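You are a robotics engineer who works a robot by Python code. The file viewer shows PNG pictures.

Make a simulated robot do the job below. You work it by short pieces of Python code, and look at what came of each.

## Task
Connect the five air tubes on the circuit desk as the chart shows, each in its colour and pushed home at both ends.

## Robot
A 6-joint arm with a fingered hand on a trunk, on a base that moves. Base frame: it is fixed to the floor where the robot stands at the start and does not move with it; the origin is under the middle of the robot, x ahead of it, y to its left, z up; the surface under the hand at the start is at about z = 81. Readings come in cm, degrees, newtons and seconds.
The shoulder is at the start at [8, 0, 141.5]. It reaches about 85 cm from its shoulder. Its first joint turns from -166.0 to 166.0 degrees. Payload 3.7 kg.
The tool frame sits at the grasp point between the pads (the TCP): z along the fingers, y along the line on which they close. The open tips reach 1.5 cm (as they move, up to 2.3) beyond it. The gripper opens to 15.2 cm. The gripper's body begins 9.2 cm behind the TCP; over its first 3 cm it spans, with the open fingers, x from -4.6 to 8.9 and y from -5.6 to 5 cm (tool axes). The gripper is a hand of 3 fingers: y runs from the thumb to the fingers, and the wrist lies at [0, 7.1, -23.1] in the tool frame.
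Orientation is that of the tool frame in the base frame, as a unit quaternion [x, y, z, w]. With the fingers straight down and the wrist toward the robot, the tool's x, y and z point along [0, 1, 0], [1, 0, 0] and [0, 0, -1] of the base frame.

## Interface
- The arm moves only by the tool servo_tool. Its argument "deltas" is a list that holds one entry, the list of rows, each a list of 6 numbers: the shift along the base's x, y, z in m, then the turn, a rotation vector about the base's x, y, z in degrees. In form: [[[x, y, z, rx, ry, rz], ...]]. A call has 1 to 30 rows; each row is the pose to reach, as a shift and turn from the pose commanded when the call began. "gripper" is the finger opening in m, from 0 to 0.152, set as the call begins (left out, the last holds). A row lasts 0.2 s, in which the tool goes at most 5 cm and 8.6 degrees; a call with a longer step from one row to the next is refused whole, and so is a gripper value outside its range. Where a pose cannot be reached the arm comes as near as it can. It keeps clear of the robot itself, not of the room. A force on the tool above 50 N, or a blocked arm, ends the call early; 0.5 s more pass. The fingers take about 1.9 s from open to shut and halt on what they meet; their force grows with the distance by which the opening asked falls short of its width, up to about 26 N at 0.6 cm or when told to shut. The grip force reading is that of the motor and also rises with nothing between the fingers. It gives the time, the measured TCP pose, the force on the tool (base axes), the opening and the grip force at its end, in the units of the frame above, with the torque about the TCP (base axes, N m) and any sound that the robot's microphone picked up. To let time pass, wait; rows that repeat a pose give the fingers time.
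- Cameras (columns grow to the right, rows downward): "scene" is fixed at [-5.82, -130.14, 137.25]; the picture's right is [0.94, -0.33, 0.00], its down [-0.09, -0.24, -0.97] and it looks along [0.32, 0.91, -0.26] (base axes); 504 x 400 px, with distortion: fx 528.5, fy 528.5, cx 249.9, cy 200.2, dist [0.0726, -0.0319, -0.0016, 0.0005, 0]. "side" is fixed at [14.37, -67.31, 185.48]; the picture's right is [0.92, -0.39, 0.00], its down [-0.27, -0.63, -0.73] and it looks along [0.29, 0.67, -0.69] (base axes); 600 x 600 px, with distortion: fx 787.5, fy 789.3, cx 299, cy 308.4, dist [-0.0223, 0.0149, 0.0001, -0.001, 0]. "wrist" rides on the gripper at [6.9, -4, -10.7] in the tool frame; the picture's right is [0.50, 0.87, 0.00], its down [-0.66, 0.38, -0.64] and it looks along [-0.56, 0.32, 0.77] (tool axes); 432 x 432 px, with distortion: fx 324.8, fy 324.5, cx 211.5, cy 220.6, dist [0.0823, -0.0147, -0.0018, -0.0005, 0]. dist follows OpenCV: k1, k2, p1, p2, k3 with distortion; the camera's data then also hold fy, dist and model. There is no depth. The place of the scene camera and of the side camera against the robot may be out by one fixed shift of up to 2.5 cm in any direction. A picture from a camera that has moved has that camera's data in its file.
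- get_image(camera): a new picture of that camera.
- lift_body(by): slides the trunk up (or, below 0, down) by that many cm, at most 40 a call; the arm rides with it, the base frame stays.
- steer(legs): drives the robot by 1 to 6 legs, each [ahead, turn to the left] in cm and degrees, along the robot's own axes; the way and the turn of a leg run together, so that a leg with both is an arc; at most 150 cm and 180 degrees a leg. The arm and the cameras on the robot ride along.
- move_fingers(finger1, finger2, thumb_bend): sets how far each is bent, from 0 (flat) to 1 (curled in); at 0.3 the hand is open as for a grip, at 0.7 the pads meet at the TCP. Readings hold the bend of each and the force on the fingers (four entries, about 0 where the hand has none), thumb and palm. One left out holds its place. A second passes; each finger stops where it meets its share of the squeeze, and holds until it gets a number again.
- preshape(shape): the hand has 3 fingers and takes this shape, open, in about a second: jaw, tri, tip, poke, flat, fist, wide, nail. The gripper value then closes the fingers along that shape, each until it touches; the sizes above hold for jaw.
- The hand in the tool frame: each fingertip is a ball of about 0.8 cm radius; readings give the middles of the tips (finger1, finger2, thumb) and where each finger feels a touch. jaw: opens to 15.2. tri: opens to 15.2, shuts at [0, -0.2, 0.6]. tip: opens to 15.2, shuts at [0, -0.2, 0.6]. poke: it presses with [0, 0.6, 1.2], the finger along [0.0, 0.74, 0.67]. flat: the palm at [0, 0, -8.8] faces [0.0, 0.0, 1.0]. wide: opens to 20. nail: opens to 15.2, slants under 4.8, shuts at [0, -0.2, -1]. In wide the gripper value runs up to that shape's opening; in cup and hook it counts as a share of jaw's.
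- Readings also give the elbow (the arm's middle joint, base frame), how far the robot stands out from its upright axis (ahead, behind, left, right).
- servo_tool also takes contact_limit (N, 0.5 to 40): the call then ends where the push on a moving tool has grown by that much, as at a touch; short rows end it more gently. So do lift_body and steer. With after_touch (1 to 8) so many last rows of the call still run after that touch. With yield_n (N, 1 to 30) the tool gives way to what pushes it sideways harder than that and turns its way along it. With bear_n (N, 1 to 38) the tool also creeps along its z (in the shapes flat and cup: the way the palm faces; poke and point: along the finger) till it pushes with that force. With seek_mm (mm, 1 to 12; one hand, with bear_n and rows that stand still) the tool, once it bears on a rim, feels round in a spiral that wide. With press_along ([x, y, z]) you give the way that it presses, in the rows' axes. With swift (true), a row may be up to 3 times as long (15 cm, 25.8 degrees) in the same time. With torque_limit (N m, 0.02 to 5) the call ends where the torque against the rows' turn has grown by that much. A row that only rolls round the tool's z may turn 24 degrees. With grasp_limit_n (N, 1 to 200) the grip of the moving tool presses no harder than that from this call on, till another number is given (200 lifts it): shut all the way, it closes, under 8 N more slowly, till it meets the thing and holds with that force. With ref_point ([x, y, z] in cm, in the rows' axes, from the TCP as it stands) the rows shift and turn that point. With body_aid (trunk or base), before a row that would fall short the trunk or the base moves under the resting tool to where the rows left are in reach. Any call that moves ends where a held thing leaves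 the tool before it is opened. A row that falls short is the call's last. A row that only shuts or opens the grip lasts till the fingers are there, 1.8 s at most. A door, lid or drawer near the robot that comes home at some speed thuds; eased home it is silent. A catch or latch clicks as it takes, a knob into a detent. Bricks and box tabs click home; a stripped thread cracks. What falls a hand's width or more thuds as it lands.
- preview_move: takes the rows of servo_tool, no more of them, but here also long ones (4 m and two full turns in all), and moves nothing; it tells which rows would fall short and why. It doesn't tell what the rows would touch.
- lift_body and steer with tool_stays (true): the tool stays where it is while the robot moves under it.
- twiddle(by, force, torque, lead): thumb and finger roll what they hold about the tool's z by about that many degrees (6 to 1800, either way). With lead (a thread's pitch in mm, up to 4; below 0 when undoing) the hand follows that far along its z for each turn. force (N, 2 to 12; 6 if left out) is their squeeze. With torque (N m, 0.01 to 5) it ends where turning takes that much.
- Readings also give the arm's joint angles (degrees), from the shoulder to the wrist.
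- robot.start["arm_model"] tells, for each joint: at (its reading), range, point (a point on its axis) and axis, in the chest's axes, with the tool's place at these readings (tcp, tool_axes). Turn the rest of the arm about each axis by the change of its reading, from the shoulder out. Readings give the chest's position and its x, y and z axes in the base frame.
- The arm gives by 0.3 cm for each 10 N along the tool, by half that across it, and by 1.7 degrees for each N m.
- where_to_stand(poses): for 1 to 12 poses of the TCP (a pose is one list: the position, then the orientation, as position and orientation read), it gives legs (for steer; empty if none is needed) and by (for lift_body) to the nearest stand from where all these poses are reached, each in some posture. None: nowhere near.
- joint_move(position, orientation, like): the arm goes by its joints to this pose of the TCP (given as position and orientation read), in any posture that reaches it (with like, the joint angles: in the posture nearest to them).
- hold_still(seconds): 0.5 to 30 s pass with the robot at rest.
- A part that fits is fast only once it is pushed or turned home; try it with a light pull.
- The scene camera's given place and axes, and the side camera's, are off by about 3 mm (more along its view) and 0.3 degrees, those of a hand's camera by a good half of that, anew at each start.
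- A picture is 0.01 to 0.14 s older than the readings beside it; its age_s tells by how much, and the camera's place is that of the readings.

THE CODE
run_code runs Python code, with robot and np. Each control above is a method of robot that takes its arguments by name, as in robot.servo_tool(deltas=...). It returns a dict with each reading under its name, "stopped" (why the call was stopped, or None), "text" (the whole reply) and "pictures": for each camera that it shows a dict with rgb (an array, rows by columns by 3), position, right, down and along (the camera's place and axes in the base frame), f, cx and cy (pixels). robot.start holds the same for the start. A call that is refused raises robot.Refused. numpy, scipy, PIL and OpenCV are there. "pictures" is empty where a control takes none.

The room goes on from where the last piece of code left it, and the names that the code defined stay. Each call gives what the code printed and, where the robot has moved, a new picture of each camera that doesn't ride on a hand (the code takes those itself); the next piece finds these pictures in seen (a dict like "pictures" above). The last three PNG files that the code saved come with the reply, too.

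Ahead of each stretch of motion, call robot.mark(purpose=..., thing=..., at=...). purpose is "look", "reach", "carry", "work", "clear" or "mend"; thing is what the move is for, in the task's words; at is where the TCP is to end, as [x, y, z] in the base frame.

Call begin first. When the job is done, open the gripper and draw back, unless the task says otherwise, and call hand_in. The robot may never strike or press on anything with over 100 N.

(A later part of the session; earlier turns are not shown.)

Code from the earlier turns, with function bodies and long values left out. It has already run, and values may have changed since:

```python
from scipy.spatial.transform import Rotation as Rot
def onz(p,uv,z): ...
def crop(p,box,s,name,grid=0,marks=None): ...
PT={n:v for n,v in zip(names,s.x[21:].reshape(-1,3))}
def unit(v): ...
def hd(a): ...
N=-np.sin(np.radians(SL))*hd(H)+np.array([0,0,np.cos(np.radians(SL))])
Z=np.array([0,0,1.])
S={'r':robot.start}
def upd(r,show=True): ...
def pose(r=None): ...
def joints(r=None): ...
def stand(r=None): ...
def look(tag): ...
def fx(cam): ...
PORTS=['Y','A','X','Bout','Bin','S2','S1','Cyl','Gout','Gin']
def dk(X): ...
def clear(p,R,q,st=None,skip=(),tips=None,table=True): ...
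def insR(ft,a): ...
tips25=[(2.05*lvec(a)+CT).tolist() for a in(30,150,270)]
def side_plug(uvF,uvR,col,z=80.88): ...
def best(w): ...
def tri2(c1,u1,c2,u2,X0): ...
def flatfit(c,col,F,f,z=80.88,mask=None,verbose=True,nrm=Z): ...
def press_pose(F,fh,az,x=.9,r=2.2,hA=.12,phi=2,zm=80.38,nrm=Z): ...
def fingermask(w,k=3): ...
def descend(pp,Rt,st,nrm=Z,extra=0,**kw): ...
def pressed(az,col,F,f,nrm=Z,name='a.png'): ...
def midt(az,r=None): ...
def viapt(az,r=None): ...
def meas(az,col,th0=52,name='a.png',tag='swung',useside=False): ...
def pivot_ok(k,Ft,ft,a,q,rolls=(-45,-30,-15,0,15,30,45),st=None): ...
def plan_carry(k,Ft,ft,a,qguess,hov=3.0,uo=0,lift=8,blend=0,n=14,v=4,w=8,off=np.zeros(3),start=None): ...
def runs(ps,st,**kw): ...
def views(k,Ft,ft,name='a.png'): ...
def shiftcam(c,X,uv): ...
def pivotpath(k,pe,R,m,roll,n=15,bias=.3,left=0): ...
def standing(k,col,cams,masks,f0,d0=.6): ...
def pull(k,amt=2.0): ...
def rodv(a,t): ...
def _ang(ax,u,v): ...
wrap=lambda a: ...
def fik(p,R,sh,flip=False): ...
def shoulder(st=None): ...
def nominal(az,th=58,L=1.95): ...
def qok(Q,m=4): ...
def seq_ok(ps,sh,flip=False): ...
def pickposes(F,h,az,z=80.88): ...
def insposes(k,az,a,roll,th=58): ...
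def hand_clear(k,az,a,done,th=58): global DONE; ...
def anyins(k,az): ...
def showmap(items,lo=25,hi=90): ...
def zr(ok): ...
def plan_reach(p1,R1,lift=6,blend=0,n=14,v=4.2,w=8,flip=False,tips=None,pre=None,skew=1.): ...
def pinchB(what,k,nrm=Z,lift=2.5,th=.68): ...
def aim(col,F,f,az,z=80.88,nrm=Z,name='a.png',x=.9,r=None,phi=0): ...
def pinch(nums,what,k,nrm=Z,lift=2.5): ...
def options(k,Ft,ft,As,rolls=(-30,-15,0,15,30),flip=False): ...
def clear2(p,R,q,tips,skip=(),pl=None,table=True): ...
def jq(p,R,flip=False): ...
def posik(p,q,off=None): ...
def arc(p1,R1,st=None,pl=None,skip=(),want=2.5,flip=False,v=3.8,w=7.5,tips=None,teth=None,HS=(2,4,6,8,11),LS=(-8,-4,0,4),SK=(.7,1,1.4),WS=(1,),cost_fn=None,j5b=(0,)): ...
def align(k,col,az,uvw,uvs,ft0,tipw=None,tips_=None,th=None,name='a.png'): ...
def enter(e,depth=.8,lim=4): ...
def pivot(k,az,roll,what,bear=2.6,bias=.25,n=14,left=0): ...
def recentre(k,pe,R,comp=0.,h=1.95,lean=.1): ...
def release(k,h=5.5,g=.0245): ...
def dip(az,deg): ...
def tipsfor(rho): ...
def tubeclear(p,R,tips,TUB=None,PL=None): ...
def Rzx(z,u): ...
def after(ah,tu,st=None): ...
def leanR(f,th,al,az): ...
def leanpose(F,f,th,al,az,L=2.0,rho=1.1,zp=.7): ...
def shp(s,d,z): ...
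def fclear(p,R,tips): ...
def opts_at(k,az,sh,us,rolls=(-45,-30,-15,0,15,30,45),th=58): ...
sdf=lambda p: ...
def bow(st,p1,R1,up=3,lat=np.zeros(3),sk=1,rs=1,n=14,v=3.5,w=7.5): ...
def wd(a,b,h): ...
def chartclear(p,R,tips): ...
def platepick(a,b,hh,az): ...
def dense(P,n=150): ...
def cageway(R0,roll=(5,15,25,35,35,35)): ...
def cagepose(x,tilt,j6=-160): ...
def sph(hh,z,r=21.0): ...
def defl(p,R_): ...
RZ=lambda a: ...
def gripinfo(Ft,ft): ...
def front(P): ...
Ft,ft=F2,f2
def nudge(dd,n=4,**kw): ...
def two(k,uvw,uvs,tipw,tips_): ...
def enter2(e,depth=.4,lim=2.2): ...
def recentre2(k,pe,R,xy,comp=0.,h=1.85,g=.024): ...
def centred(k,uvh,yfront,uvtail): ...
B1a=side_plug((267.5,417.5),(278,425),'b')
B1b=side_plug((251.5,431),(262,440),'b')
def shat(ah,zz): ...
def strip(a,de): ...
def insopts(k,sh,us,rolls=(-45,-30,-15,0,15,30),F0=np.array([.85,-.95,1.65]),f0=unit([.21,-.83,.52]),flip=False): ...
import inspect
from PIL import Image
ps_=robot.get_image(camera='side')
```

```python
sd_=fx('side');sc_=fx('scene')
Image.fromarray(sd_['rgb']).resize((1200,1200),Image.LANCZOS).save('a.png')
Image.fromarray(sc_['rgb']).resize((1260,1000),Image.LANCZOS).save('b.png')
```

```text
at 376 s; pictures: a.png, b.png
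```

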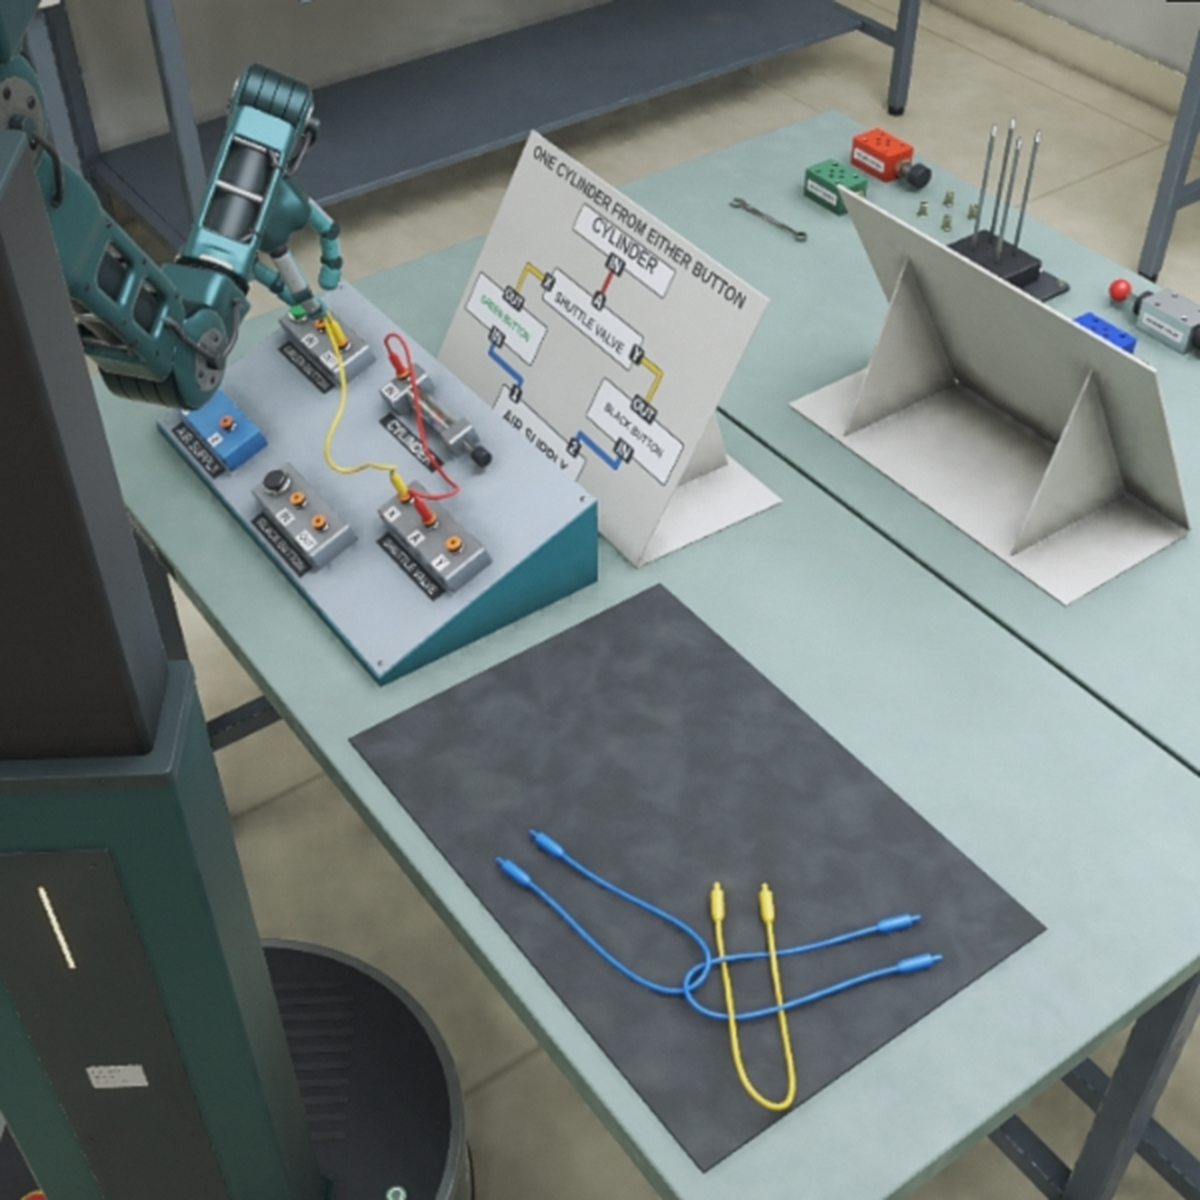

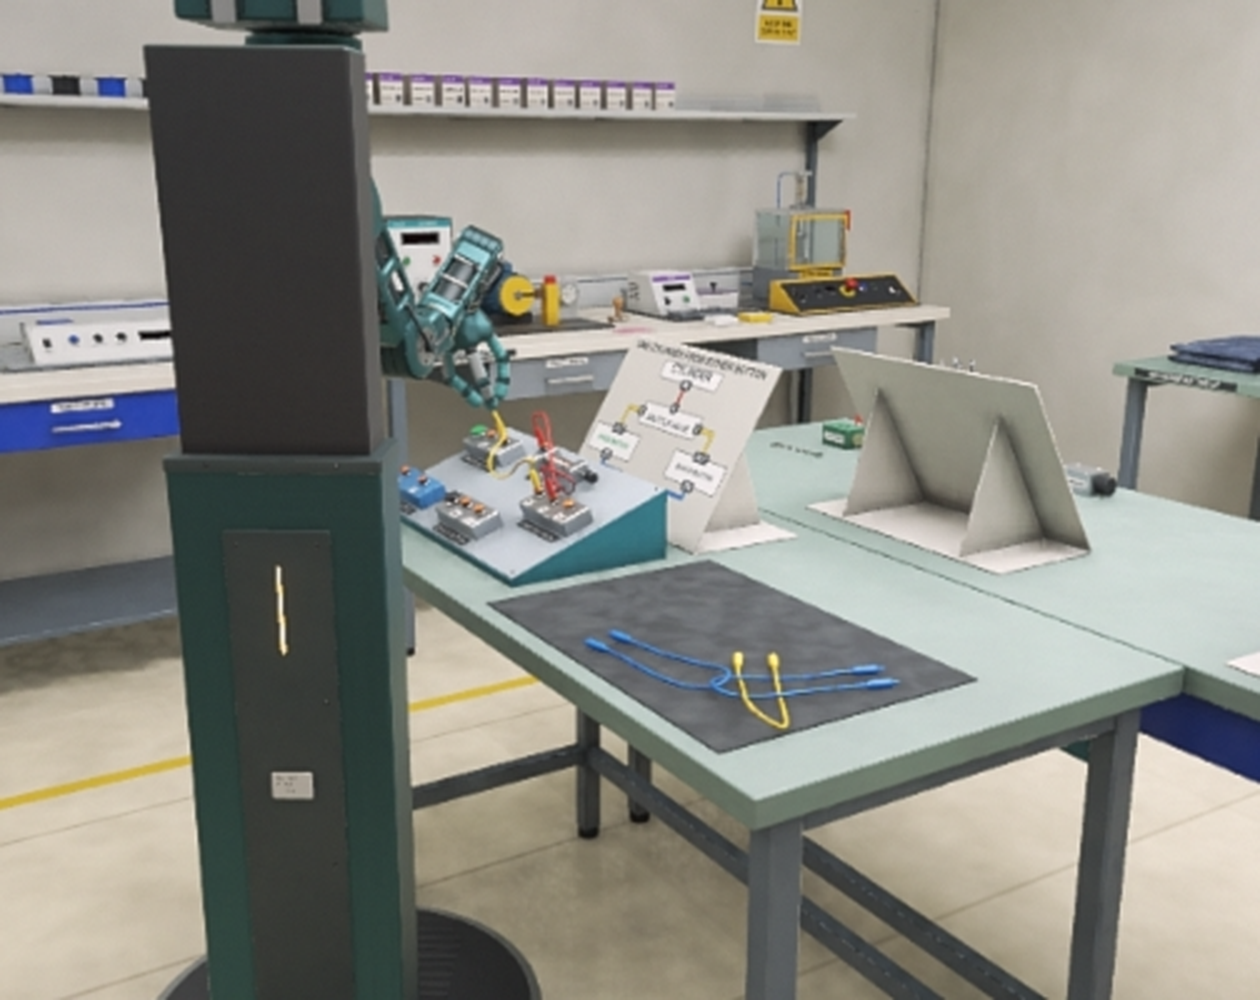

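```python
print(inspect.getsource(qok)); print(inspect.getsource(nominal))
print('sdf ports',{k:np.round(sdf(PT[k]),1).tolist() for k in PT if k in PORTS})
print('B1',np.round(sdf(B1a),1),np.round(sdf(B1b),1),dk(B1a),dk(B1b),'stand',stand(),np.round(sdf(np.array([stand()[0],stand()[1],0])),1))
def shsd(s,d,z):
    p=np.array([8,21.78,0])+(s-60)*hd(103);p=p+hd(13)*(sdf(p)[1]-d);p[2]=z;return p
SS=np.arange(45,101,5);DD=np.array([10,13,16,19,22,26,30])
def pickmap(F,h,z,zz=80.88,az=90,hov=3):
    p,R=press_pose(np.array([F[0],F[1],zz]),hd(h),az,r=2.05,zm=zz-.5,phi=0)
    print('z',z,'   '+''.join('%11d'%s for s in SS))
    for d in DD:
        sh=np.array([shsd(s,d,z) for s in SS]);Q=fik(p+hov*Z,R,sh);Q0=fik(p,R,sh)
        print('d%3d     '%d+''.join('%11s'%('-' if np.isnan(q0_).any() or q[4]<-114 or abs(q[5])>168 or q0_[2]<15 else '%d/%d'%(q[4],q[5])) for q,q0_ in zip(Q,Q0)))
print('B1a');[pickmap(B1a,113,z) for z in(141.5,147)]
print('twin a=4');[pickmap(strip(4,4),-77,z,80.58) for z in(141.5,147)]
print('twin a=10');[pickmap(strip(10,4),-77,z,80.58) for z in(141.5,147)]
```

```text
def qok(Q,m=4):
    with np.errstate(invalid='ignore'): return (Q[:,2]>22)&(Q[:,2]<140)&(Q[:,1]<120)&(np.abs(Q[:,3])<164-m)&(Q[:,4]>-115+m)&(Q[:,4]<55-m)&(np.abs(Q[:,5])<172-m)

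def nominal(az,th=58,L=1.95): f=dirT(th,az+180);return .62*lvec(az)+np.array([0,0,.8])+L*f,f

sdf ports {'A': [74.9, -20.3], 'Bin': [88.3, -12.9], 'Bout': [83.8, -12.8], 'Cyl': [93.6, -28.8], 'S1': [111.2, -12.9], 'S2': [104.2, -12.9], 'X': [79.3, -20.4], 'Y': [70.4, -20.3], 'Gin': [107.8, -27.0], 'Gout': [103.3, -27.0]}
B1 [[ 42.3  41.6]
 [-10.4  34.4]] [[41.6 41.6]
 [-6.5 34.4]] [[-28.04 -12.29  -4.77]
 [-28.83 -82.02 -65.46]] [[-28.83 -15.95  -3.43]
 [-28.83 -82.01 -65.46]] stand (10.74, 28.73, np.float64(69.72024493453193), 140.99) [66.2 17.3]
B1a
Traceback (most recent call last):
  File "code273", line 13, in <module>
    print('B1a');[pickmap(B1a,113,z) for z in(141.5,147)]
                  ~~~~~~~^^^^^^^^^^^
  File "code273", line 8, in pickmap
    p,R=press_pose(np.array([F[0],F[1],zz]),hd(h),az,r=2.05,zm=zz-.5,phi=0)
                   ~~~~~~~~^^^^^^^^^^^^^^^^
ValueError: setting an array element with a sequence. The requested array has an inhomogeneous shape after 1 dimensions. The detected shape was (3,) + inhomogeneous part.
at 376 s; pictures: none, as the robot has not moved
```

```python
print(B1a,B1b)
print('B1a');[pickmap(B1a[0],113,z) for z in(141.5,147)]
print('twin a=4');[pickmap(strip(4,4),-77,z,80.58) for z in(141.5,147)]
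print('twin a=10');[pickmap(strip(10,4),-77,z,80.58) for z in(141.5,147)]
```

```text
(array([43.05, 11.75, 80.88]), array([-0.39,  0.92,  0.  ])) (array([39.44, 10.11, 80.88]), array([-0.38,  0.93,  0.  ]))
B1a
z 141.5             45         50         55         60         65         70         75         80         85         90         95        100
d 10               -          -          -          -          -          -          -          -          -          -          -          -
d 13               -          -          -          -          -          -          -          -          -          -          -          -
d 16               -          -          -          -          -          -          -          -          -          -          -          -
d 19               -          -          -          -          -          -          -          -          -          -          -          -
d 22         -113/72          -          -          -          -          -          -          -          -          -          -          -
d 26         -109/72    -112/65    -113/58    -113/50          -          -          -          -          -          -          -          -
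d 30         -105/70    -107/64    -107/57          -          -          -          -          -          -          -          -          -
z 147             45         50         55         60         65         70         75         80         85         90         95        100
d 10         -110/59          -          -          -          -          -          -          -          -          -          -          -
d 13         -108/61    -113/53          -          -          -    -110/25          -          -          -          -          -          -
d 16         -107/63    -111/55    -113/48          -    -112/34          -          -          -          -          -          -          -
d 19         -105/64    -108/57    -110/49    -110/42    -107/35          -          -          -          -          -          -          -
d 22         -103/64    -106/57    -107/50    -106/43          -          -          -          -          -          -          -          -
d 26          -99/64    -101/57    -101/50          -          -          -          -          -          -          -          -          -
d 30          -93/61          -          -          -          -          -          -          -          -          -          -          -
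twin a=4
z 141.5             45         50         55         60         65         70         75         80         85         90         95        100
d 10               -          -          -          -          -          -   -112/-70   -100/-84   -87/-100   -77/-115   -70/-128   -67/-137
d 13               -          -          -          -          -          -   -110/-75   -100/-87   -89/-100   -80/-112   -74/-123   -70/-132
d 16               -          -          -          -          -          -   -109/-79   -100/-89   -91/-100   -83/-110   -77/-120   -72/-128
d 19               -          -          -          -          -          -   -108/-81   -100/-90   -92/-100   -85/-109   -79/-117   -74/-125
d 22               -          -          -          -          -   -113/-75   -107/-83   -100/-91    -93/-99   -87/-107   -81/-115   -76/-122
d 26        -110/-41          -          -          -          -   -110/-77   -105/-84    -99/-91    -93/-99   -87/-106   -82/-112   -76/-118
d 30               -   -109/-49   -112/-57   -112/-64   -110/-71   -107/-78   -103/-84    -98/-91    -92/-97   -87/-103   -82/-109   -76/-114
z 147             45         50         55         60         65         70         75         80         85         90         95        100
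d 10               -          -          -          -          -   -111/-52   -103/-63    -91/-77    -78/-92   -67/-108   -60/-121   -57/-131
d 13               -          -          -          -          -   -109/-58   -101/-68    -91/-79    -80/-92   -71/-105   -64/-116   -60/-126
d 16        -110/-29          -          -          -   -112/-54   -107/-62   -100/-71    -91/-81    -82/-92   -74/-103   -67/-113   -62/-121
d 19               -   -112/-37   -113/-44   -113/-50   -110/-57   -105/-65    -99/-73    -91/-83    -83/-92   -76/-101   -69/-110   -64/-118
d 22               -   -108/-39   -110/-46   -110/-53   -107/-60   -103/-67    -98/-75    -91/-83    -84/-92   -77/-100   -71/-108   -65/-114
d 26               -          -   -105/-48   -106/-55   -104/-62   -101/-69    -96/-76    -90/-83    -84/-91    -78/-98   -72/-104   -66/-110
d 30               -          -          -   -101/-56   -100/-63    -97/-70    -93/-76    -88/-83    -83/-89    -77/-95   -72/-101   -66/-105
twin a=10
z 141.5             45         50         55         60         65         70         75         80         85         90         95        100
d 10               -          -          -          -          -          -          -          -   -102/-81    -89/-97   -78/-112   -71/-125
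d 13               -          -          -          -          -          -          -   -112/-73   -102/-84    -91/-97   -82/-110   -75/-121
d 16               -          -          -          -          -          -          -   -111/-77   -102/-87    -93/-98   -85/-108   -78/-118
d 19               -          -          -          -          -          -          -   -110/-79   -102/-88    -94/-98   -87/-107   -80/-116
d 22               -          -          -          -          -          -          -   -108/-81   -102/-89    -95/-98   -88/-106   -82/-114
d 26               -          -          -          -          -          -   -111/-75   -106/-83   -101/-90    -94/-97   -88/-104   -83/-111
d 30               -          -   -108/-47   -112/-55   -112/-62   -111/-69   -108/-76   -104/-83    -99/-90    -94/-96   -88/-102   -83/-108
z 147             45         50         55         60         65         70         75         80         85         90         95        100
d 10               -          -          -          -          -          -   -113/-50   -105/-61    -93/-74    -80/-89   -69/-105   -62/-118
d 13               -   -112/-25          -          -          -          -   -110/-56   -103/-66    -93/-77    -82/-90   -73/-102   -65/-114
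d 16               -   -109/-27          -          -          -   -113/-52   -108/-60   -102/-69    -93/-79    -84/-90   -75/-101   -68/-111
d 19               -          -   -111/-36   -113/-42   -113/-49   -111/-56   -106/-63   -100/-72    -93/-81    -85/-90   -77/-100   -71/-108
d 22               -          -   -107/-38   -110/-45   -110/-51   -108/-58   -104/-66    -99/-73    -92/-82    -85/-90    -78/-98   -72/-106
d 26               -          -          -   -105/-47   -106/-54   -104/-61   -101/-68    -97/-75    -91/-82    -85/-89    -79/-96   -73/-103
d 30               -          -          -          -   -101/-54   -100/-61    -98/-68    -94/-75    -89/-82    -84/-88    -79/-94   -73/-100
at 376 s; pictures: none, as the robot has not moved
```

```python
F0B=np.array([.85,-.95,1.65]);f0B=unit([.21,-.83,.52])
print(Ft,ft)
tipsB=[[1.4,.8,.8],[-.7,.4,.5],[0,-.95,.7]]
def insmap(k,z,us,rolls=(-45,-30,-15,0,15,30),SS=np.arange(45,101,5),DD=(13,16,19,22,26),cmin=.5):
    sh=np.array([shsd(s,d,z) for d in DD for s in SS]);res=[[] for _ in sh]
    for a in us:
        R_=insR(f0B,a);p=PT[k]+.65*N-R_@F0B;m=F0B-1.85*f0B;okk=np.zeros(len(sh),bool)
        c=clear(p,R_,joints(),skip=[k])
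        for ro in rolls:
            pp=pivotpath(k,p,R_,m,ro,n=6)
            ok,Qs=seq_ok([(p+2*N,R_),(p,R_)]+pp+[(pp[-1][0]+4*N,pp[-1][1])],sh);okk|=ok
        for i in np.where(okk)[0]: res[i].append(a)
    print(k,'z',z);print('     '+''.join('%10d'%s for s in SS))
    for j,d in enumerate(DD): print('d%3d '%d+''.join('%10s'%('%d-%d'%(r[0],r[-1]) if r else '-') for r in res[j*len(SS):(j+1)*len(SS)]))
for k in('S1','Gin'):
    for z in(141.5,147): insmap(k,z,range(90,241,15),rolls=(-45,-30,-15))
for k in('Y','Bout','Bin','S2'):
    for z in(135,141.5,147): insmap(k,z,range(90,241,15),rolls=(-45,-30,-15,0))
```

```text
135    90-135    90-120    90-240    90-240    90-240    90-240    90-240    90-225
d 22    135-165   105-150    90-150    90-135    90-135    90-120    90-240    90-240    90-240    90-240    90-240    90-225
d 26    135-165   120-165   105-150    90-150    90-135    90-240    90-240    90-240    90-240    90-240    90-225    90-210
Y z 147
             45        50        55        60        65        70        75        80        85        90        95       100
d 13    135-180    90-165    90-165    90-150    90-150    90-240    90-240    90-240    90-240    90-240    90-240    90-210
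d 16    135-180   105-165    90-165    90-150    90-150    90-240    90-240    90-240    90-240    90-240    90-240    90-210
d 19    150-180   120-165    90-165    90-150    90-150    90-240    90-240    90-240    90-240    90-240    90-225    90-210
d 22    150-180   135-180   105-165    90-165    90-240    90-240    90-240    90-240    90-240    90-240    90-225    90-195
d 26    165-240   150-240   120-240   105-240    90-240    90-240    90-240    90-240    90-240    90-225    90-210    90-195
Bout z 135
             45        50        55        60        65        70        75        80        85        90        95       100
d 13    150-165   120-165    90-150         -         -         -         -         -         -         -         -         -
d 16    150-165   120-165    90-150   135-135         -         -         -         -         -         -   240-240   240-240
d 19    150-180   135-165    90-150    90-150   135-135   135-135   120-120   120-120   105-105     90-90   240-240   240-240
d 22    165-180   135-165   105-150    90-150    90-135   105-135   105-120   105-120   105-105    90-105    90-240   240-240
d 26    165-180   150-165   120-150    90-150    90-135    90-135    90-120    90-120    90-105    90-105    90-240    90-240
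Bout z 141.5
             45        50        55        60        65        70        75        80        85        90        95       100
d 13    180-195   150-180   120-180    90-165    90-165    90-150    90-150    90-135    90-120    90-240    90-240   210-240
d 16    180-195   150-180   120-180    90-165    90-165    90-150    90-150    90-135    90-120    90-240    90-240    90-240
d 19    180-195   150-180   135-180    90-165    90-165    90-150    90-150    90-135    90-120    90-240    90-240    90-240
d 22    180-195   165-180   135-180   105-165    90-165    90-150    90-150    90-135    90-120    90-240    90-240    90-240
d 26    180-210   165-195   150-180   120-165    90-165    90-150    90-150    90-135    90-240    90-240    90-240    90-240
Bout z 147
             45        50        55        60        65        70        75        80        85        90        95       100
d 13    195-210   180-195   150-195   120-180    90-180    90-180    90-165    90-150    90-240    90-240    90-240    90-240
d 16    195-225   180-210   150-195   120-180    90-180    90-165    90-165    90-150    90-240    90-240    90-240    90-240
d 19    195-225   180-210   165-195   135-180    90-180    90-165    90-165    90-240    90-240    90-240    90-240    90-240
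d 22    195-210   180-210   165-195   135-180   105-180    90-165    90-165    90-240    90-240    90-240    90-240    90-240
d 26          -   195-225   165-210   150-195   135-180   105-165    90-240    90-240    90-240    90-240    90-240    90-240
Bin z 135
             45        50        55        60        65        70        75        80        85        90        95       100
d 13    165-180   150-165   120-165    90-150         -         -         -         -         -         -         -         -
d 16    165-180   150-165   120-165    90-150   135-135         -         -         -         -         -         -   240-240
d 19    180-180   150-165   135-165    90-150    90-150   135-135   135-135   120-120   120-120   105-105     90-90   240-240
d 22    180-195   150-180   135-165   105-150    90-150    90-135   105-135   105-120   105-120   105-105    90-105    90-240
d 26    180-195   165-180   150-165   120-150    90-150    90-135    90-135    90-120    90-120    90-105    90-105    90-240
Bin z 141.5
             45        50        55        60        65        70        75        80        85        90        95       100
d 13    195-210   165-195   150-180   105-180    90-165    90-165    90-150    90-150    90-135    90-120    90-240    90-240
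d 16    195-210   165-195   150-180   120-180    90-165    90-165    90-150    90-150    90-135    90-120    90-240    90-240
d 19    195-225   180-195   150-180   135-180    90-165    90-165    90-150    90-150    90-135    90-120    90-240    90-240
d 22    195-210   180-195   165-180   135-180   105-165    90-165    90-150    90-150    90-135    90-240    90-240    90-240
d 26          -   180-210   165-195   150-180   120-165    90-165    90-150    90-150    90-135    90-240    90-240    90-240
Bin z 147
             45        50        55        60        65        70        75        80        85        90        95       100
d 13    210-225   195-210   180-195   150-195   105-180    90-180    90-180    90-165    90-150    90-240    90-240    90-240
d 16    210-210   195-225   180-195   150-195   120-180    90-180    90-165    90-165    90-240    90-240    90-240    90-240
d 19          -   195-225   180-210   165-195   135-180    90-180    90-165    90-165    90-240    90-240    90-240    90-240
d 22          -   195-210   180-210   165-195   135-180   105-180    90-165    90-165    90-240    90-240    90-240    90-240
d 26          -         -   180-225   165-195   150-195   120-180   105-165    90-240    90-240    90-240    90-240    90-240
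S2 z 135
             45        50        55        60        65        70        75        80        85        90        95       100
d 13          -         -   195-195   180-180   150-165   120-165    90-150         -         -         -         -         -
d 16          -         -   195-210   180-180   150-165   135-165    90-150    90-150         -         -         -         -
d 19          -         -   195-195   180-180   150-180   135-165    90-150    90-150   120-135   135-135   120-120   120-120
d 22          -         -         -   180-195   165-180   135-165   105-150    90-150    90-135   105-135   120-120   105-120
d 26          -         -         -   180-195   165-180   150-165   120-165    90-150    90-135    90-135    90-135    90-120
S2 z 141.5
             45        50        55        60        65        70        75        80        85        90        95       100
d 13          -         -         -   195-210   180-195   150-180   120-180    90-165    90-165    90-150    90-150    90-135
d 16          -         -         -   195-210   180-195   150-180   120-180    90-165    90-165    90-150    90-150    90-135
d 19          -         -         -   195-210   180-195   165-180   135-180    90-165    90-165    90-150    90-150    90-135
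d 22          -         -         -   195-195   180-195   165-180   135-180   105-165    90-165    90-150    90-150    90-135
d 26          -         -         -         -   180-210   165-195   150-180   120-165    90-165    90-150    90-150    90-135
S2 z 147
             45        50        55        60        65        70        75        80        85        90        95       100
d 13          -         -         -   210-210   195-210   180-210   150-195   120-195    90-180    90-180    90-165    90-150
d 16          -         -         -         -   195-225   180-210   165-195   135-180    90-180    90-180    90-165    90-150
d 19          -         -         -         -   195-225   180-210   165-195   135-180    90-180    90-165    90-165    90-240
d 22          -         -         -         -   195-210   180-210   165-195   150-180   120-180    90-165    90-165    90-240
d 26          -         -         -         -         -   195-210   165-210   150-195   135-180   105-165    90-240    90-240
at 376 s; pictures: none, as the robot has not moved
```

```python
for k in('S1','Gin'):
    for z in(141.5,147): insmap(k,z,range(90,241,15),rolls=(-45,-30,-15),SS=np.arange(65,96,5),DD=(13,16,19))
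for k in('Y',):
    for z in(130,135,141.5,147): insmap(k,z,range(90,211,15),rolls=(-45,-30,-15,0),SS=np.arange(35,76,5),DD=(13,16,19,22,26))
for a in range(120,241,15):
    R_=insR(f0B,a);print(a,[(k,np.round(clear2(PT[k]+.65*N-R_@F0B,R_,joints(),tipsB,[k],table=False)[0],1),clear2(PT[k]+.65*N-R_@F0B,R_,joints(),tipsB,[k],table=False)[1]) for k in('Y','Gin','S1')])
```

```text
S1 z 141.5
             65        70        75        80        85        90        95
d 13    195-225   180-195   165-180   135-180    90-165    90-165    90-165
d 16    195-210   180-195   165-180   135-180    90-165    90-165    90-165
d 19    195-195   180-210   165-195   150-180   105-165    90-165    90-150
S1 z 147
             65        70        75        80        85        90        95
d 13          -   195-225   180-210   165-195   135-195    90-180    90-180
d 16          -   210-225   180-210   165-195   150-195    90-180    90-180
d 19          -   210-210   195-210   165-195   150-195   120-180    90-180
Gin z 141.5
             65        70        75        80        85        90        95
d 13    180-195   165-180   150-165   120-165    90-150    90-150    90-135
d 16          -   165-195   150-180   135-165   105-150    90-150    90-135
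d 19          -   180-195   165-180   135-165   120-150   105-150    90-135
Gin z 147
             65        70        75        80        85        90        95
d 13          -   180-210   165-195   150-180   120-165    90-165    90-150
d 16          -   180-180   165-195   150-180   135-165   105-165    90-150
d 19          -         -   180-195   165-195   135-180   120-165   105-150
Y z 130
             35        40        45        50        55        60        65        70        75
d 13    120-135     90-90         -         -         -         -         -         -         -
d 16    120-135    90-105         -         -         -         -         -         -         -
d 19    135-150   105-135     90-90         -         -         -         -         -         -
d 22    135-150   120-135    90-120         -         -         -         -         -         -
d 26    150-165   135-150   105-135    90-120    90-105         -         -         -         -
Y z 135
             35        40        45        50        55        60        65        70        75
d 13    135-165   105-150    90-135         -         -         -         -         -         -
d 16    135-165   105-150    90-135   120-120         -         -         -         -         -
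d 19    150-165   120-150    90-150    90-135   105-120         -         -         -         -
d 22    150-165   135-150   105-150    90-135    90-135    90-120   105-105   105-105     90-90
d 26    150-180   135-165   120-150   105-135    90-135    90-135    90-120    90-120    90-105
Y z 141.5
             35        40        45        50        55        60        65        70        75
d 13    150-180   135-165    90-165    90-150    90-150    90-135    90-135    90-120    90-105
d 16    165-180   135-165   105-165    90-150    90-150    90-135    90-135    90-120    90-105
d 19    165-180   150-165   120-165    90-150    90-150    90-135    90-135    90-120    90-120
d 22    165-195   150-180   135-165   105-150    90-150    90-135    90-135    90-120    90-120
d 26    180-195   165-180   135-165   120-165   105-150    90-150    90-135    90-135    90-120
Y z 147
             35        40        45        50        55        60        65        70        75
d 13    180-195   150-180   135-180    90-165    90-165    90-150    90-150    90-135    90-120
d 16    180-210   165-195   135-180   105-165    90-165    90-150    90-150    90-135    90-120
d 19    180-210   165-195   150-180   120-165    90-165    90-150    90-150    90-135    90-135
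d 22    180-195   165-195   150-180   135-180   105-165    90-165    90-150    90-135    90-135
d 26          -   180-195   165-195   150-180   120-165   105-165    90-150    90-150    90-135
120 [('Y', np.float64(-1.3), 'archA'), ('Gin', np.float64(0.8), 'gbtn'), ('S1', np.float64(0.8), 'box0')]
135 [('Y', np.float64(-1.0), 'archA'), ('Gin', np.float64(1.3), 'box1'), ('S1', np.float64(0.9), 'box0')]
150 [('Y', np.float64(-0.5), 'archA'), ('Gin', np.float64(1.4), 'box1'), ('S1', np.float64(1.0), 'box0')]
165 [('Y', np.float64(-0.0), 'A'), ('Gin', np.float64(1.1), 'archGout'), ('S1', np.float64(1.0), 'box0')]
180 [('Y', np.float64(0.7), 'A'), ('Gin', np.float64(0.5), 'archGout'), ('S1', np.float64(0.9), 'box0')]
195 [('Y', np.float64(0.9), 'box3'), ('Gin', np.float64(-0.3), 'archGout'), ('S1', np.float64(0.8), 'box0')]
210 [('Y', np.float64(0.9), 'box3'), ('Gin', np.float64(-0.8), 'archGout'), ('S1', np.float64(0.8), 'box0')]
225 [('Y', np.float64(1.0), 'box3'), ('Gin', np.float64(-0.5), 'archGout'), ('S1', np.float64(0.8), 'box0')]
240 [('Y', np.float64(1.1), 'box3'), ('Gin', np.float64(-1.2), 'archGout'), ('S1', np.float64(0.6), 'S2')]
at 376 s; pictures: none, as the robot has not moved
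```

```python
print([l for l in S['r']['text'].split('\n') if 'stands' in l or 'trunk' in l])
for ah,tu in((-30,24),(-32,24),(-30,27),(-33,27)):
    b,sh=after(ah,tu);print(ah,tu,'base',np.round(sdf(b),1),'sh',np.round(sdf(sh),1),[fik(press_pose(P[0],P[1],90,r=2.05,phi=0)[0]+h*Z,press_pose(P[0],P[1],90,r=2.05,phi=0)[1],sh)[0][2:].round().tolist() for P in(B1a,) for h in(2.4,0)])
Y2a=(np.array([54.6,.5,80.88]),hd(66));B2a=(np.array([67.7,-8.2,80.88]),hd(-7))
print(np.round(sdf(Y2a[0]),1),np.round(sdf(B2a[0]),1))
SS=np.arange(30,66,5);DD=np.array([19,22,26,30])
pickmap(Y2a[0],66,141.5);pickmap(Y2a[0],66,135);pickmap(B2a[0],-7,135);pickmap(B2a[0],-7,128)
sc_=fx('scene');print('leg',[np.round(sdf(onz(sc_,(u/2.5,v/2.5),76)),1) for u,v in((750,832),(800,820))], np.round(sdf(onz(sc_,(755/2.5,797/2.5),80.1)),1))
```

```text
['trunk travel left (down, up): [-77.0, 7.0]', 'stands out: [62.1, 26.8, 30.4, 30.4]']
-30 24 base [38.4 28.1] sh [46.3 26.8] [[75.0, 37.0, -110.0, 70.0], [68.0, 36.0, -105.0, 67.0]]
-32 24 base [36.6 28.8] sh [44.5 27.5] [[74.0, 38.0, -108.0, 72.0], [68.0, 37.0, -103.0, 69.0]]
-30 27 base [38.2 27.4] sh [46.1 26.5] [[76.0, 37.0, -110.0, 71.0], [69.0, 36.0, -105.0, 67.0]]
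-33 27 base [35.4 28.4] sh [43.3 27.5] [[75.0, 38.0, -107.0, 74.0], [69.0, 37.0, -103.0, 70.0]]
[ 28.8 -19.1] [ 17.4 -29.9]
z 141.5             30         35         40         45         50         55         60         65
d 19         -81/113    -85/106    -88/100     -91/94     -91/87     -90/80          -          -
d 22         -79/113    -82/106    -85/100     -87/94     -87/87          -          -          -
d 26         -75/112    -78/105     -80/99     -81/92          -          -          -          -
d 30         -71/109    -73/103     -74/96          -          -          -          -          -
z 135             30         35         40         45         50         55         60         65
d 19         -92/121    -96/115    -99/109   -101/103    -102/96    -102/90     -99/82          -
d 22         -90/121    -93/115    -96/109    -98/103     -98/96     -97/89     -93/81          -
d 26         -87/120    -89/114    -92/108    -93/102     -92/95     -90/87          -          -
d 30         -82/118    -85/112    -86/106    -86/100     -85/92          -          -          -
z 135             30         35         40         45         50         55         60         65
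d 19               -          -          -    -57/166    -53/159          -          -          -
d 22               -          -          -          -          -          -          -          -
d 26               -          -          -          -          -          -          -          -
d 30               -          -          -          -          -          -          -          -
z 128             30         35         40         45         50         55         60         65
d 19               -          -          -          -    -67/163    -61/157          -          -
d 22               -          -          -          -    -62/164    -53/156          -          -
d 26               -          -          -          -          -          -          -          -
d 30               -          -          -          -          -          -          -          -
leg [array([ 2.4, -0.9]), array([ 1.7, -6.4])] [ 1.4 -0.6]
at 376 s; pictures: none, as the robot has not moved
```

```python
sd_=fx('side')
F,f=flatfit(sd_,'b',B1a[0],B1a[1]);print(F,np.degrees(np.arctan2(f[1],f[0])))
pp_,Rt=press_pose(F,f,90,r=2.05,x=.9,phi=0)
shs=np.array([after(-32*t,24*t)[1] for t in np.linspace(0,1,7)])
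for hv in(8,):
  for ax in(30,45,60,75,90):
    for L in(20,30,40):
        Rv=Rot.from_rotvec(np.radians(L)*hd(ax)).as_matrix()@Rt if False else Rot.from_rotvec(np.radians(L)*np.cross(Z,hd(ax+90))).as_matrix()@Rt
        Q=fik(pp_+hv*Z,Rv,shs);print('lean toward',ax+90,L,'j3',Q[:,2].round().tolist(),'j5',Q[:,4].round().tolist(),'j6',Q[[0,-1],5].round())
```

```text
F [43.05 11.76 80.88] f [-39.09  92.04   0.02] head 113.0 rms 0.67 {}
[43.05 11.76 80.88] 113.01206415933767
lean toward 120 20 j3 [95.0, 97.0, 99.0, 100.0, 100.0, 99.0, 97.0] j5 [-126.0, -125.0, -123.0, -121.0, -118.0, -115.0, -111.0] j6 [31. 83.]
lean toward 120 30 j3 [103.0, 105.0, 105.0, 105.0, 104.0, 102.0, 99.0] j5 [-118.0, -117.0, -116.0, -114.0, -112.0, -110.0, -107.0] j6 [31. 85.]
lean toward 120 40 j3 [108.0, 109.0, 109.0, 108.0, 106.0, 102.0, 98.0] j5 [-107.0, -107.0, -106.0, -106.0, -105.0, -104.0, -103.0] j6 [31. 88.]
lean toward 135 20 j3 [95.0, 99.0, 101.0, 103.0, 103.0, 102.0, 101.0] j5 [-126.0, -124.0, -122.0, -119.0, -116.0, -112.0, -109.0] j6 [28. 80.]
lean toward 135 30 j3 [103.0, 106.0, 108.0, 109.0, 109.0, 107.0, 105.0] j5 [-117.0, -115.0, -113.0, -110.0, -108.0, -105.0, -102.0] j6 [25. 81.]
lean toward 135 40 j3 [109.0, 111.0, 113.0, 113.0, 112.0, 109.0, 106.0] j5 [-106.0, -104.0, -102.0, -100.0, -98.0, -96.0, -95.0] j6 [22. 83.]
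lean toward 150 20 j3 [94.0, 98.0, 101.0, 103.0, 104.0, 104.0, 103.0] j5 [-126.0, -124.0, -122.0, -118.0, -115.0, -111.0, -106.0] j6 [26. 77.]
lean toward 150 30 j3 [101.0, 105.0, 108.0, 110.0, 111.0, 110.0, 109.0] j5 [-119.0, -116.0, -113.0, -109.0, -105.0, -102.0, -98.0] j6 [21. 75.]
lean toward 150 40 j3 [106.0, 110.0, 112.0, 114.0, 114.0, 113.0, 111.0] j5 [-109.0, -105.0, -101.0, -97.0, -93.0, -90.0, -87.0] j6 [15. 75.]
lean toward 165 20 j3 [90.0, 95.0, 99.0, 102.0, 104.0, 105.0, 105.0] j5 [-128.0, -126.0, -123.0, -119.0, -115.0, -110.0, -105.0] j6 [23. 73.]
lean toward 165 30 j3 [96.0, 101.0, 105.0, 108.0, 110.0, 111.0, 110.0] j5 [-122.0, -119.0, -115.0, -111.0, -106.0, -100.0, -96.0] j6 [17. 69.]
lean toward 165 40 j3 [99.0, 105.0, 109.0, 112.0, 113.0, 114.0, 113.0] j5 [-114.0, -111.0, -106.0, -100.0, -94.0, -88.0, -83.0] j6 [ 9. 65.]
lean toward 180 20 j3 [85.0, 91.0, 96.0, 99.0, 102.0, 103.0, 104.0] j5 [-129.0, -128.0, -124.0, -120.0, -116.0, -111.0, -105.0] j6 [22. 70.]
lean toward 180 30 j3 [89.0, 95.0, 100.0, 104.0, 107.0, 109.0, 109.0] j5 [-125.0, -123.0, -119.0, -114.0, -108.0, -102.0, -96.0] j6 [15. 63.]
lean toward 180 40 j3 [89.0, 96.0, 102.0, 106.0, 109.0, 111.0, 112.0] j5 [-121.0, -117.0, -113.0, -107.0, -100.0, -92.0, -85.0] j6 [ 7. 54.]
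at 376 s; pictures: none, as the robot has not moved
```

```python
robot.mark(purpose='reach',thing='first plug of the first blue tube',at=(pp_+2.4*Z).tolist())
r=upd(robot.lift_body(by=3),False);print(r['stopped'],stand())
r=upd(robot.steer(legs=[[-32,24]]));print(stand(),np.round(sdf(shoulder()),1),np.round(sdf(pose()[0]),1))
w=look('after steer');st=best(w)
F,f=flatfit(fx('side'),'b',F,f)
pp_,Rt=press_pose(F,f,90,r=2.05,x=.9,phi=0);print(jq(pp_+2.4*Z,Rt),jq(pp_,Rt))
ps,st_=arc(pp_+2.4*Z,Rt,st=st,tips=tips25,HS=(2,4,6,8),LS=(-4,0,4,8,12),SK=(1,1.4,2))
```

```text
None (10.71, 28.75, np.float64(69.72024493453193), 143.78)
{'stopped': None, 'time': 379.1, 'position': [16.88, 52.09, 101.97], 'wrist_force': [-0.7, -0.9, -0.3], 'moment': [0.0, 0.01, -0.01], 'finger_gap': 2.43, 'grasp_force': 0.1, 'bend': [0.64, 0.64, 0.64], 'finger forces': [0.0, 0.1, 0.1, 0.1, 0.0, 0.0], 'fingertips': [[1.78, 0.98, 0.63], [-1.81, 1.03, 0.62], [0.02, -2.12, 0.58]], 'joint angles': [20.1, 25.4, 0.0, 96.6, 29.4, -106.8, 94.0]}
(6.14, -2.47, np.float64(93.96805029659703), 143.67) [44.7 27.6] [87.5  6.1]
F [43.05 11.76 80.88] f [-39.17  92.01   0.02] head 113.1 rms 0.66 {}
[  95.83   19.68   66.74   36.72 -102.86   68.19] [ 95.83  20.98  59.3   36.05 -97.91  64.49]
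qa [  20.   25.   97.   29. -107.   94.] qb [  96.   20.   67.   37. -103.   68.] bow 2 0 1 1 0 len 52 cost 52
[(19.4, 'table'), (17.9, 'archX'), (16.2, 'archX'), (15.1, 'archX'), (14.7, 'archX'), (14.1, 'table'), (12.9, 'table'), (11.6, 'table'), (10.2, 'table'), (8.8, 'table'), (7.3, 'table'), (5.7, 'table'), (4.1, 'table'), (2.6, 'table')]
rows 16 worst 0.0 maxstep 10.0 min [  20.   -0.   67.   29. -107.   68.] max [  96.   25.  116.   37. -103.   94.] end [  96.   20.   67.   37. -103.   68.]
[[16, -20, 20], [10, -19, 17], [3, -17, 15], [-3, -16, 12], [-10, -14, 9], [-16, -13, 5], [-23, -12, 2], [-28, -11, -1]]
at 379 s; pictures: scene, side
```

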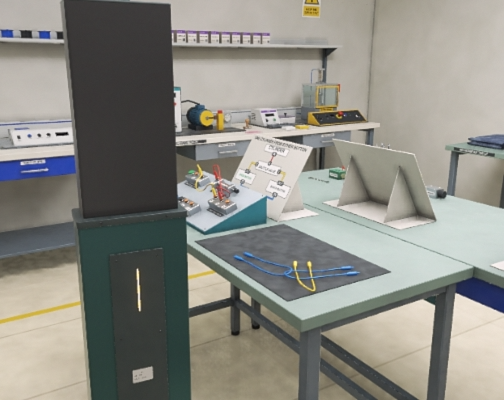

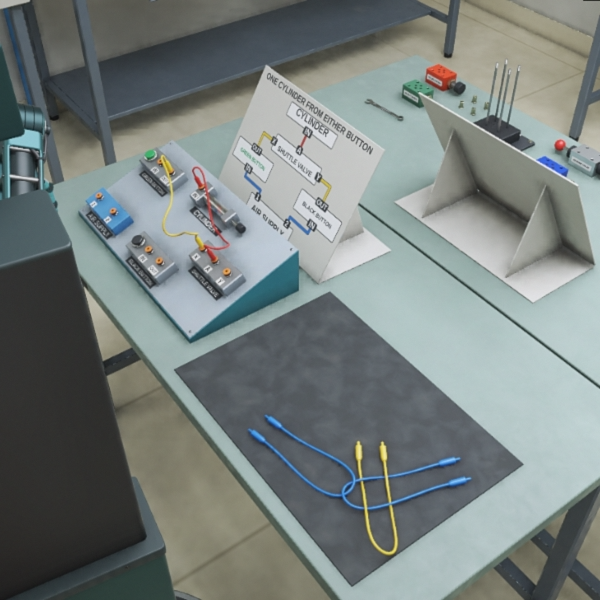

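```python
sdA=fx('side');crop(sdA,(70,130,260,300),6,'b.png',10)
r=runs(ps,st_,gripper=.0245,grasp_limit_n=22)
F_,f_,pp_,Rt,st_=aim('b',F,f,90,phi=0)
```

```text
{'stopped': None, 'time': 382.8, 'position': [43.47, 10.56, 84.73], 'wrist_force': [0.2, 0.3, 0.3], 'moment': [-0.02, 0.01, -0.01], 'finger_gap': 2.43, 'grasp_force': 0.0, 'bend': [0.64, 0.64, 0.64], 'finger forces': [0.0, 0.0, 0.0, 0.0, 0.0, 0.1], 'fingertips': [[1.78, 0.98, 0.63], [-1.81, 1.03, 0.62], [0.02, -2.12, 0.58]], 'joint angles': [95.6, 19.6, 0.0, 67.3, 36.9, -103.1, 68.5]}
  > joints allow a turn about the tool's z of: [100.0, -30.0]
F [43.18 11.85 80.88] f [-40.62  91.38  -0.11] head 114.0 rms 0.75 {}
shift [ 0.27  0.16 -2.58] turn [-0.02  0.11  0.63]
at 383 s; pictures: scene, side, b.png, a.png
```

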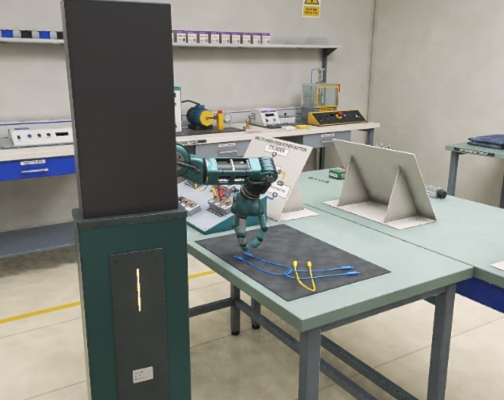

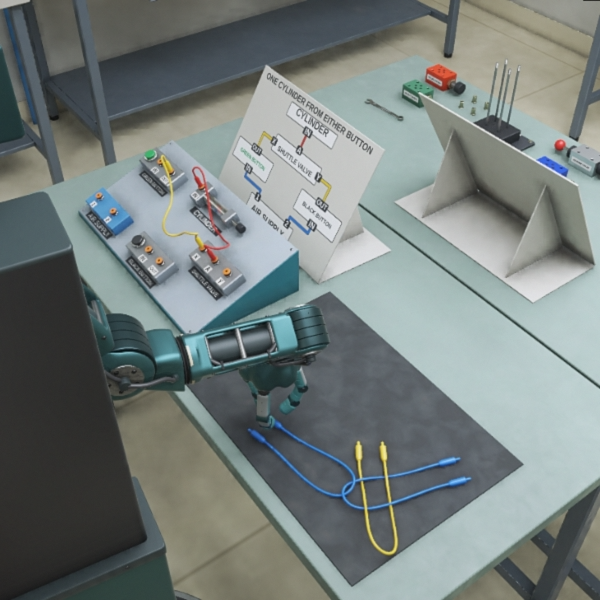

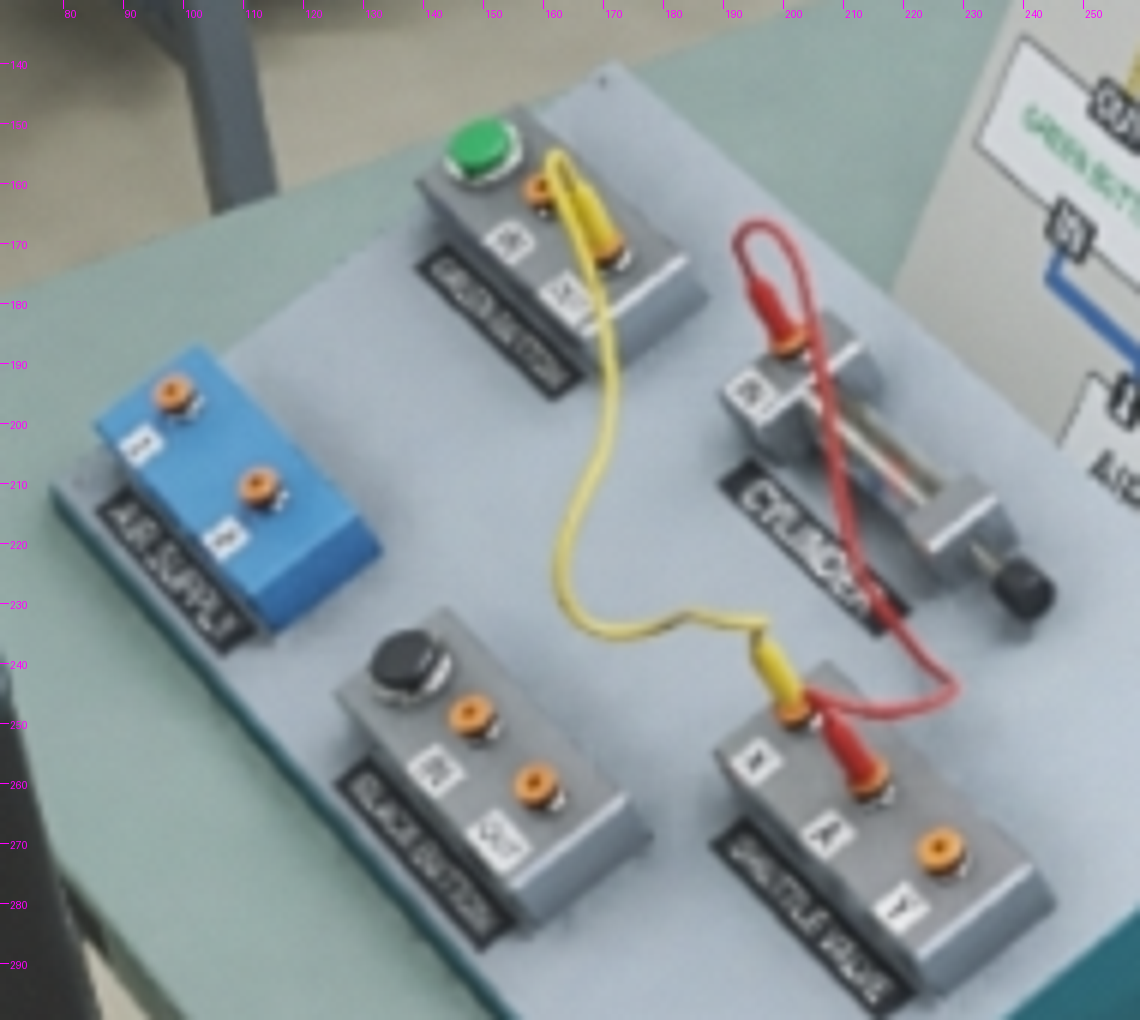

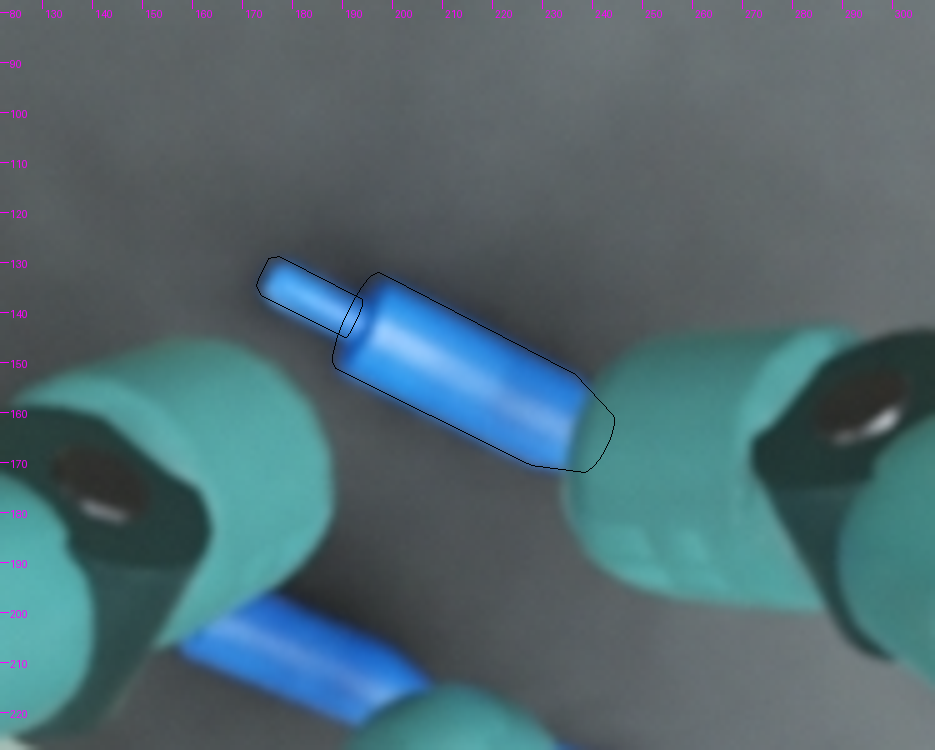

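```python
r=descend(pp_,Rt,st_)
pressed(90,'b',F_,f_)
```

```text
{'stopped': "stopped in row 8: the force on the tool changed by as much as was asked; the commanded pose now lies on the row's line, as far along as the tool got", 'time': 385.3, 'position': [43.63, 10.68, 82.15], 'wrist_force': [-0.1, 0.8, 2.7], 'moment': [0.06, 0.02, -0.01], 'finger_gap': 2.46, 'grasp_force': 0.0, 'bend': [0.64, 0.64, 0.63], 'finger forces': [0.0, 0.0, 0.0, 0.1, 2.0, 0.1], 'fingertips': [[1.78, 0.98, 0.63], [-1.81, 1.03, 0.62], [0.02, -2.12, 0.58]], 'joint angles': [95.4, 21.8, 0.0, 57.7, 36.0, -97.3, 63.7]}
  > touch: [-, -, [0.06, -1.71, 1.22]]
  > joints allow a turn about the tool's z of: [100.0, -250.0]
  > stopped in row 8: the force on the tool changed by as much as was asked; the commanded pose now lies on the row's line, as far along as the tool got
moved 0.04 0.01 yaw 2.3
  ahead -2.28 left -1.72 h 0.92
  ahead -2.32 left 1.87 h 0.93
  ahead 0.82 left 0.03 h 0.97
at 385 s; pictures: scene, side, a.png
```

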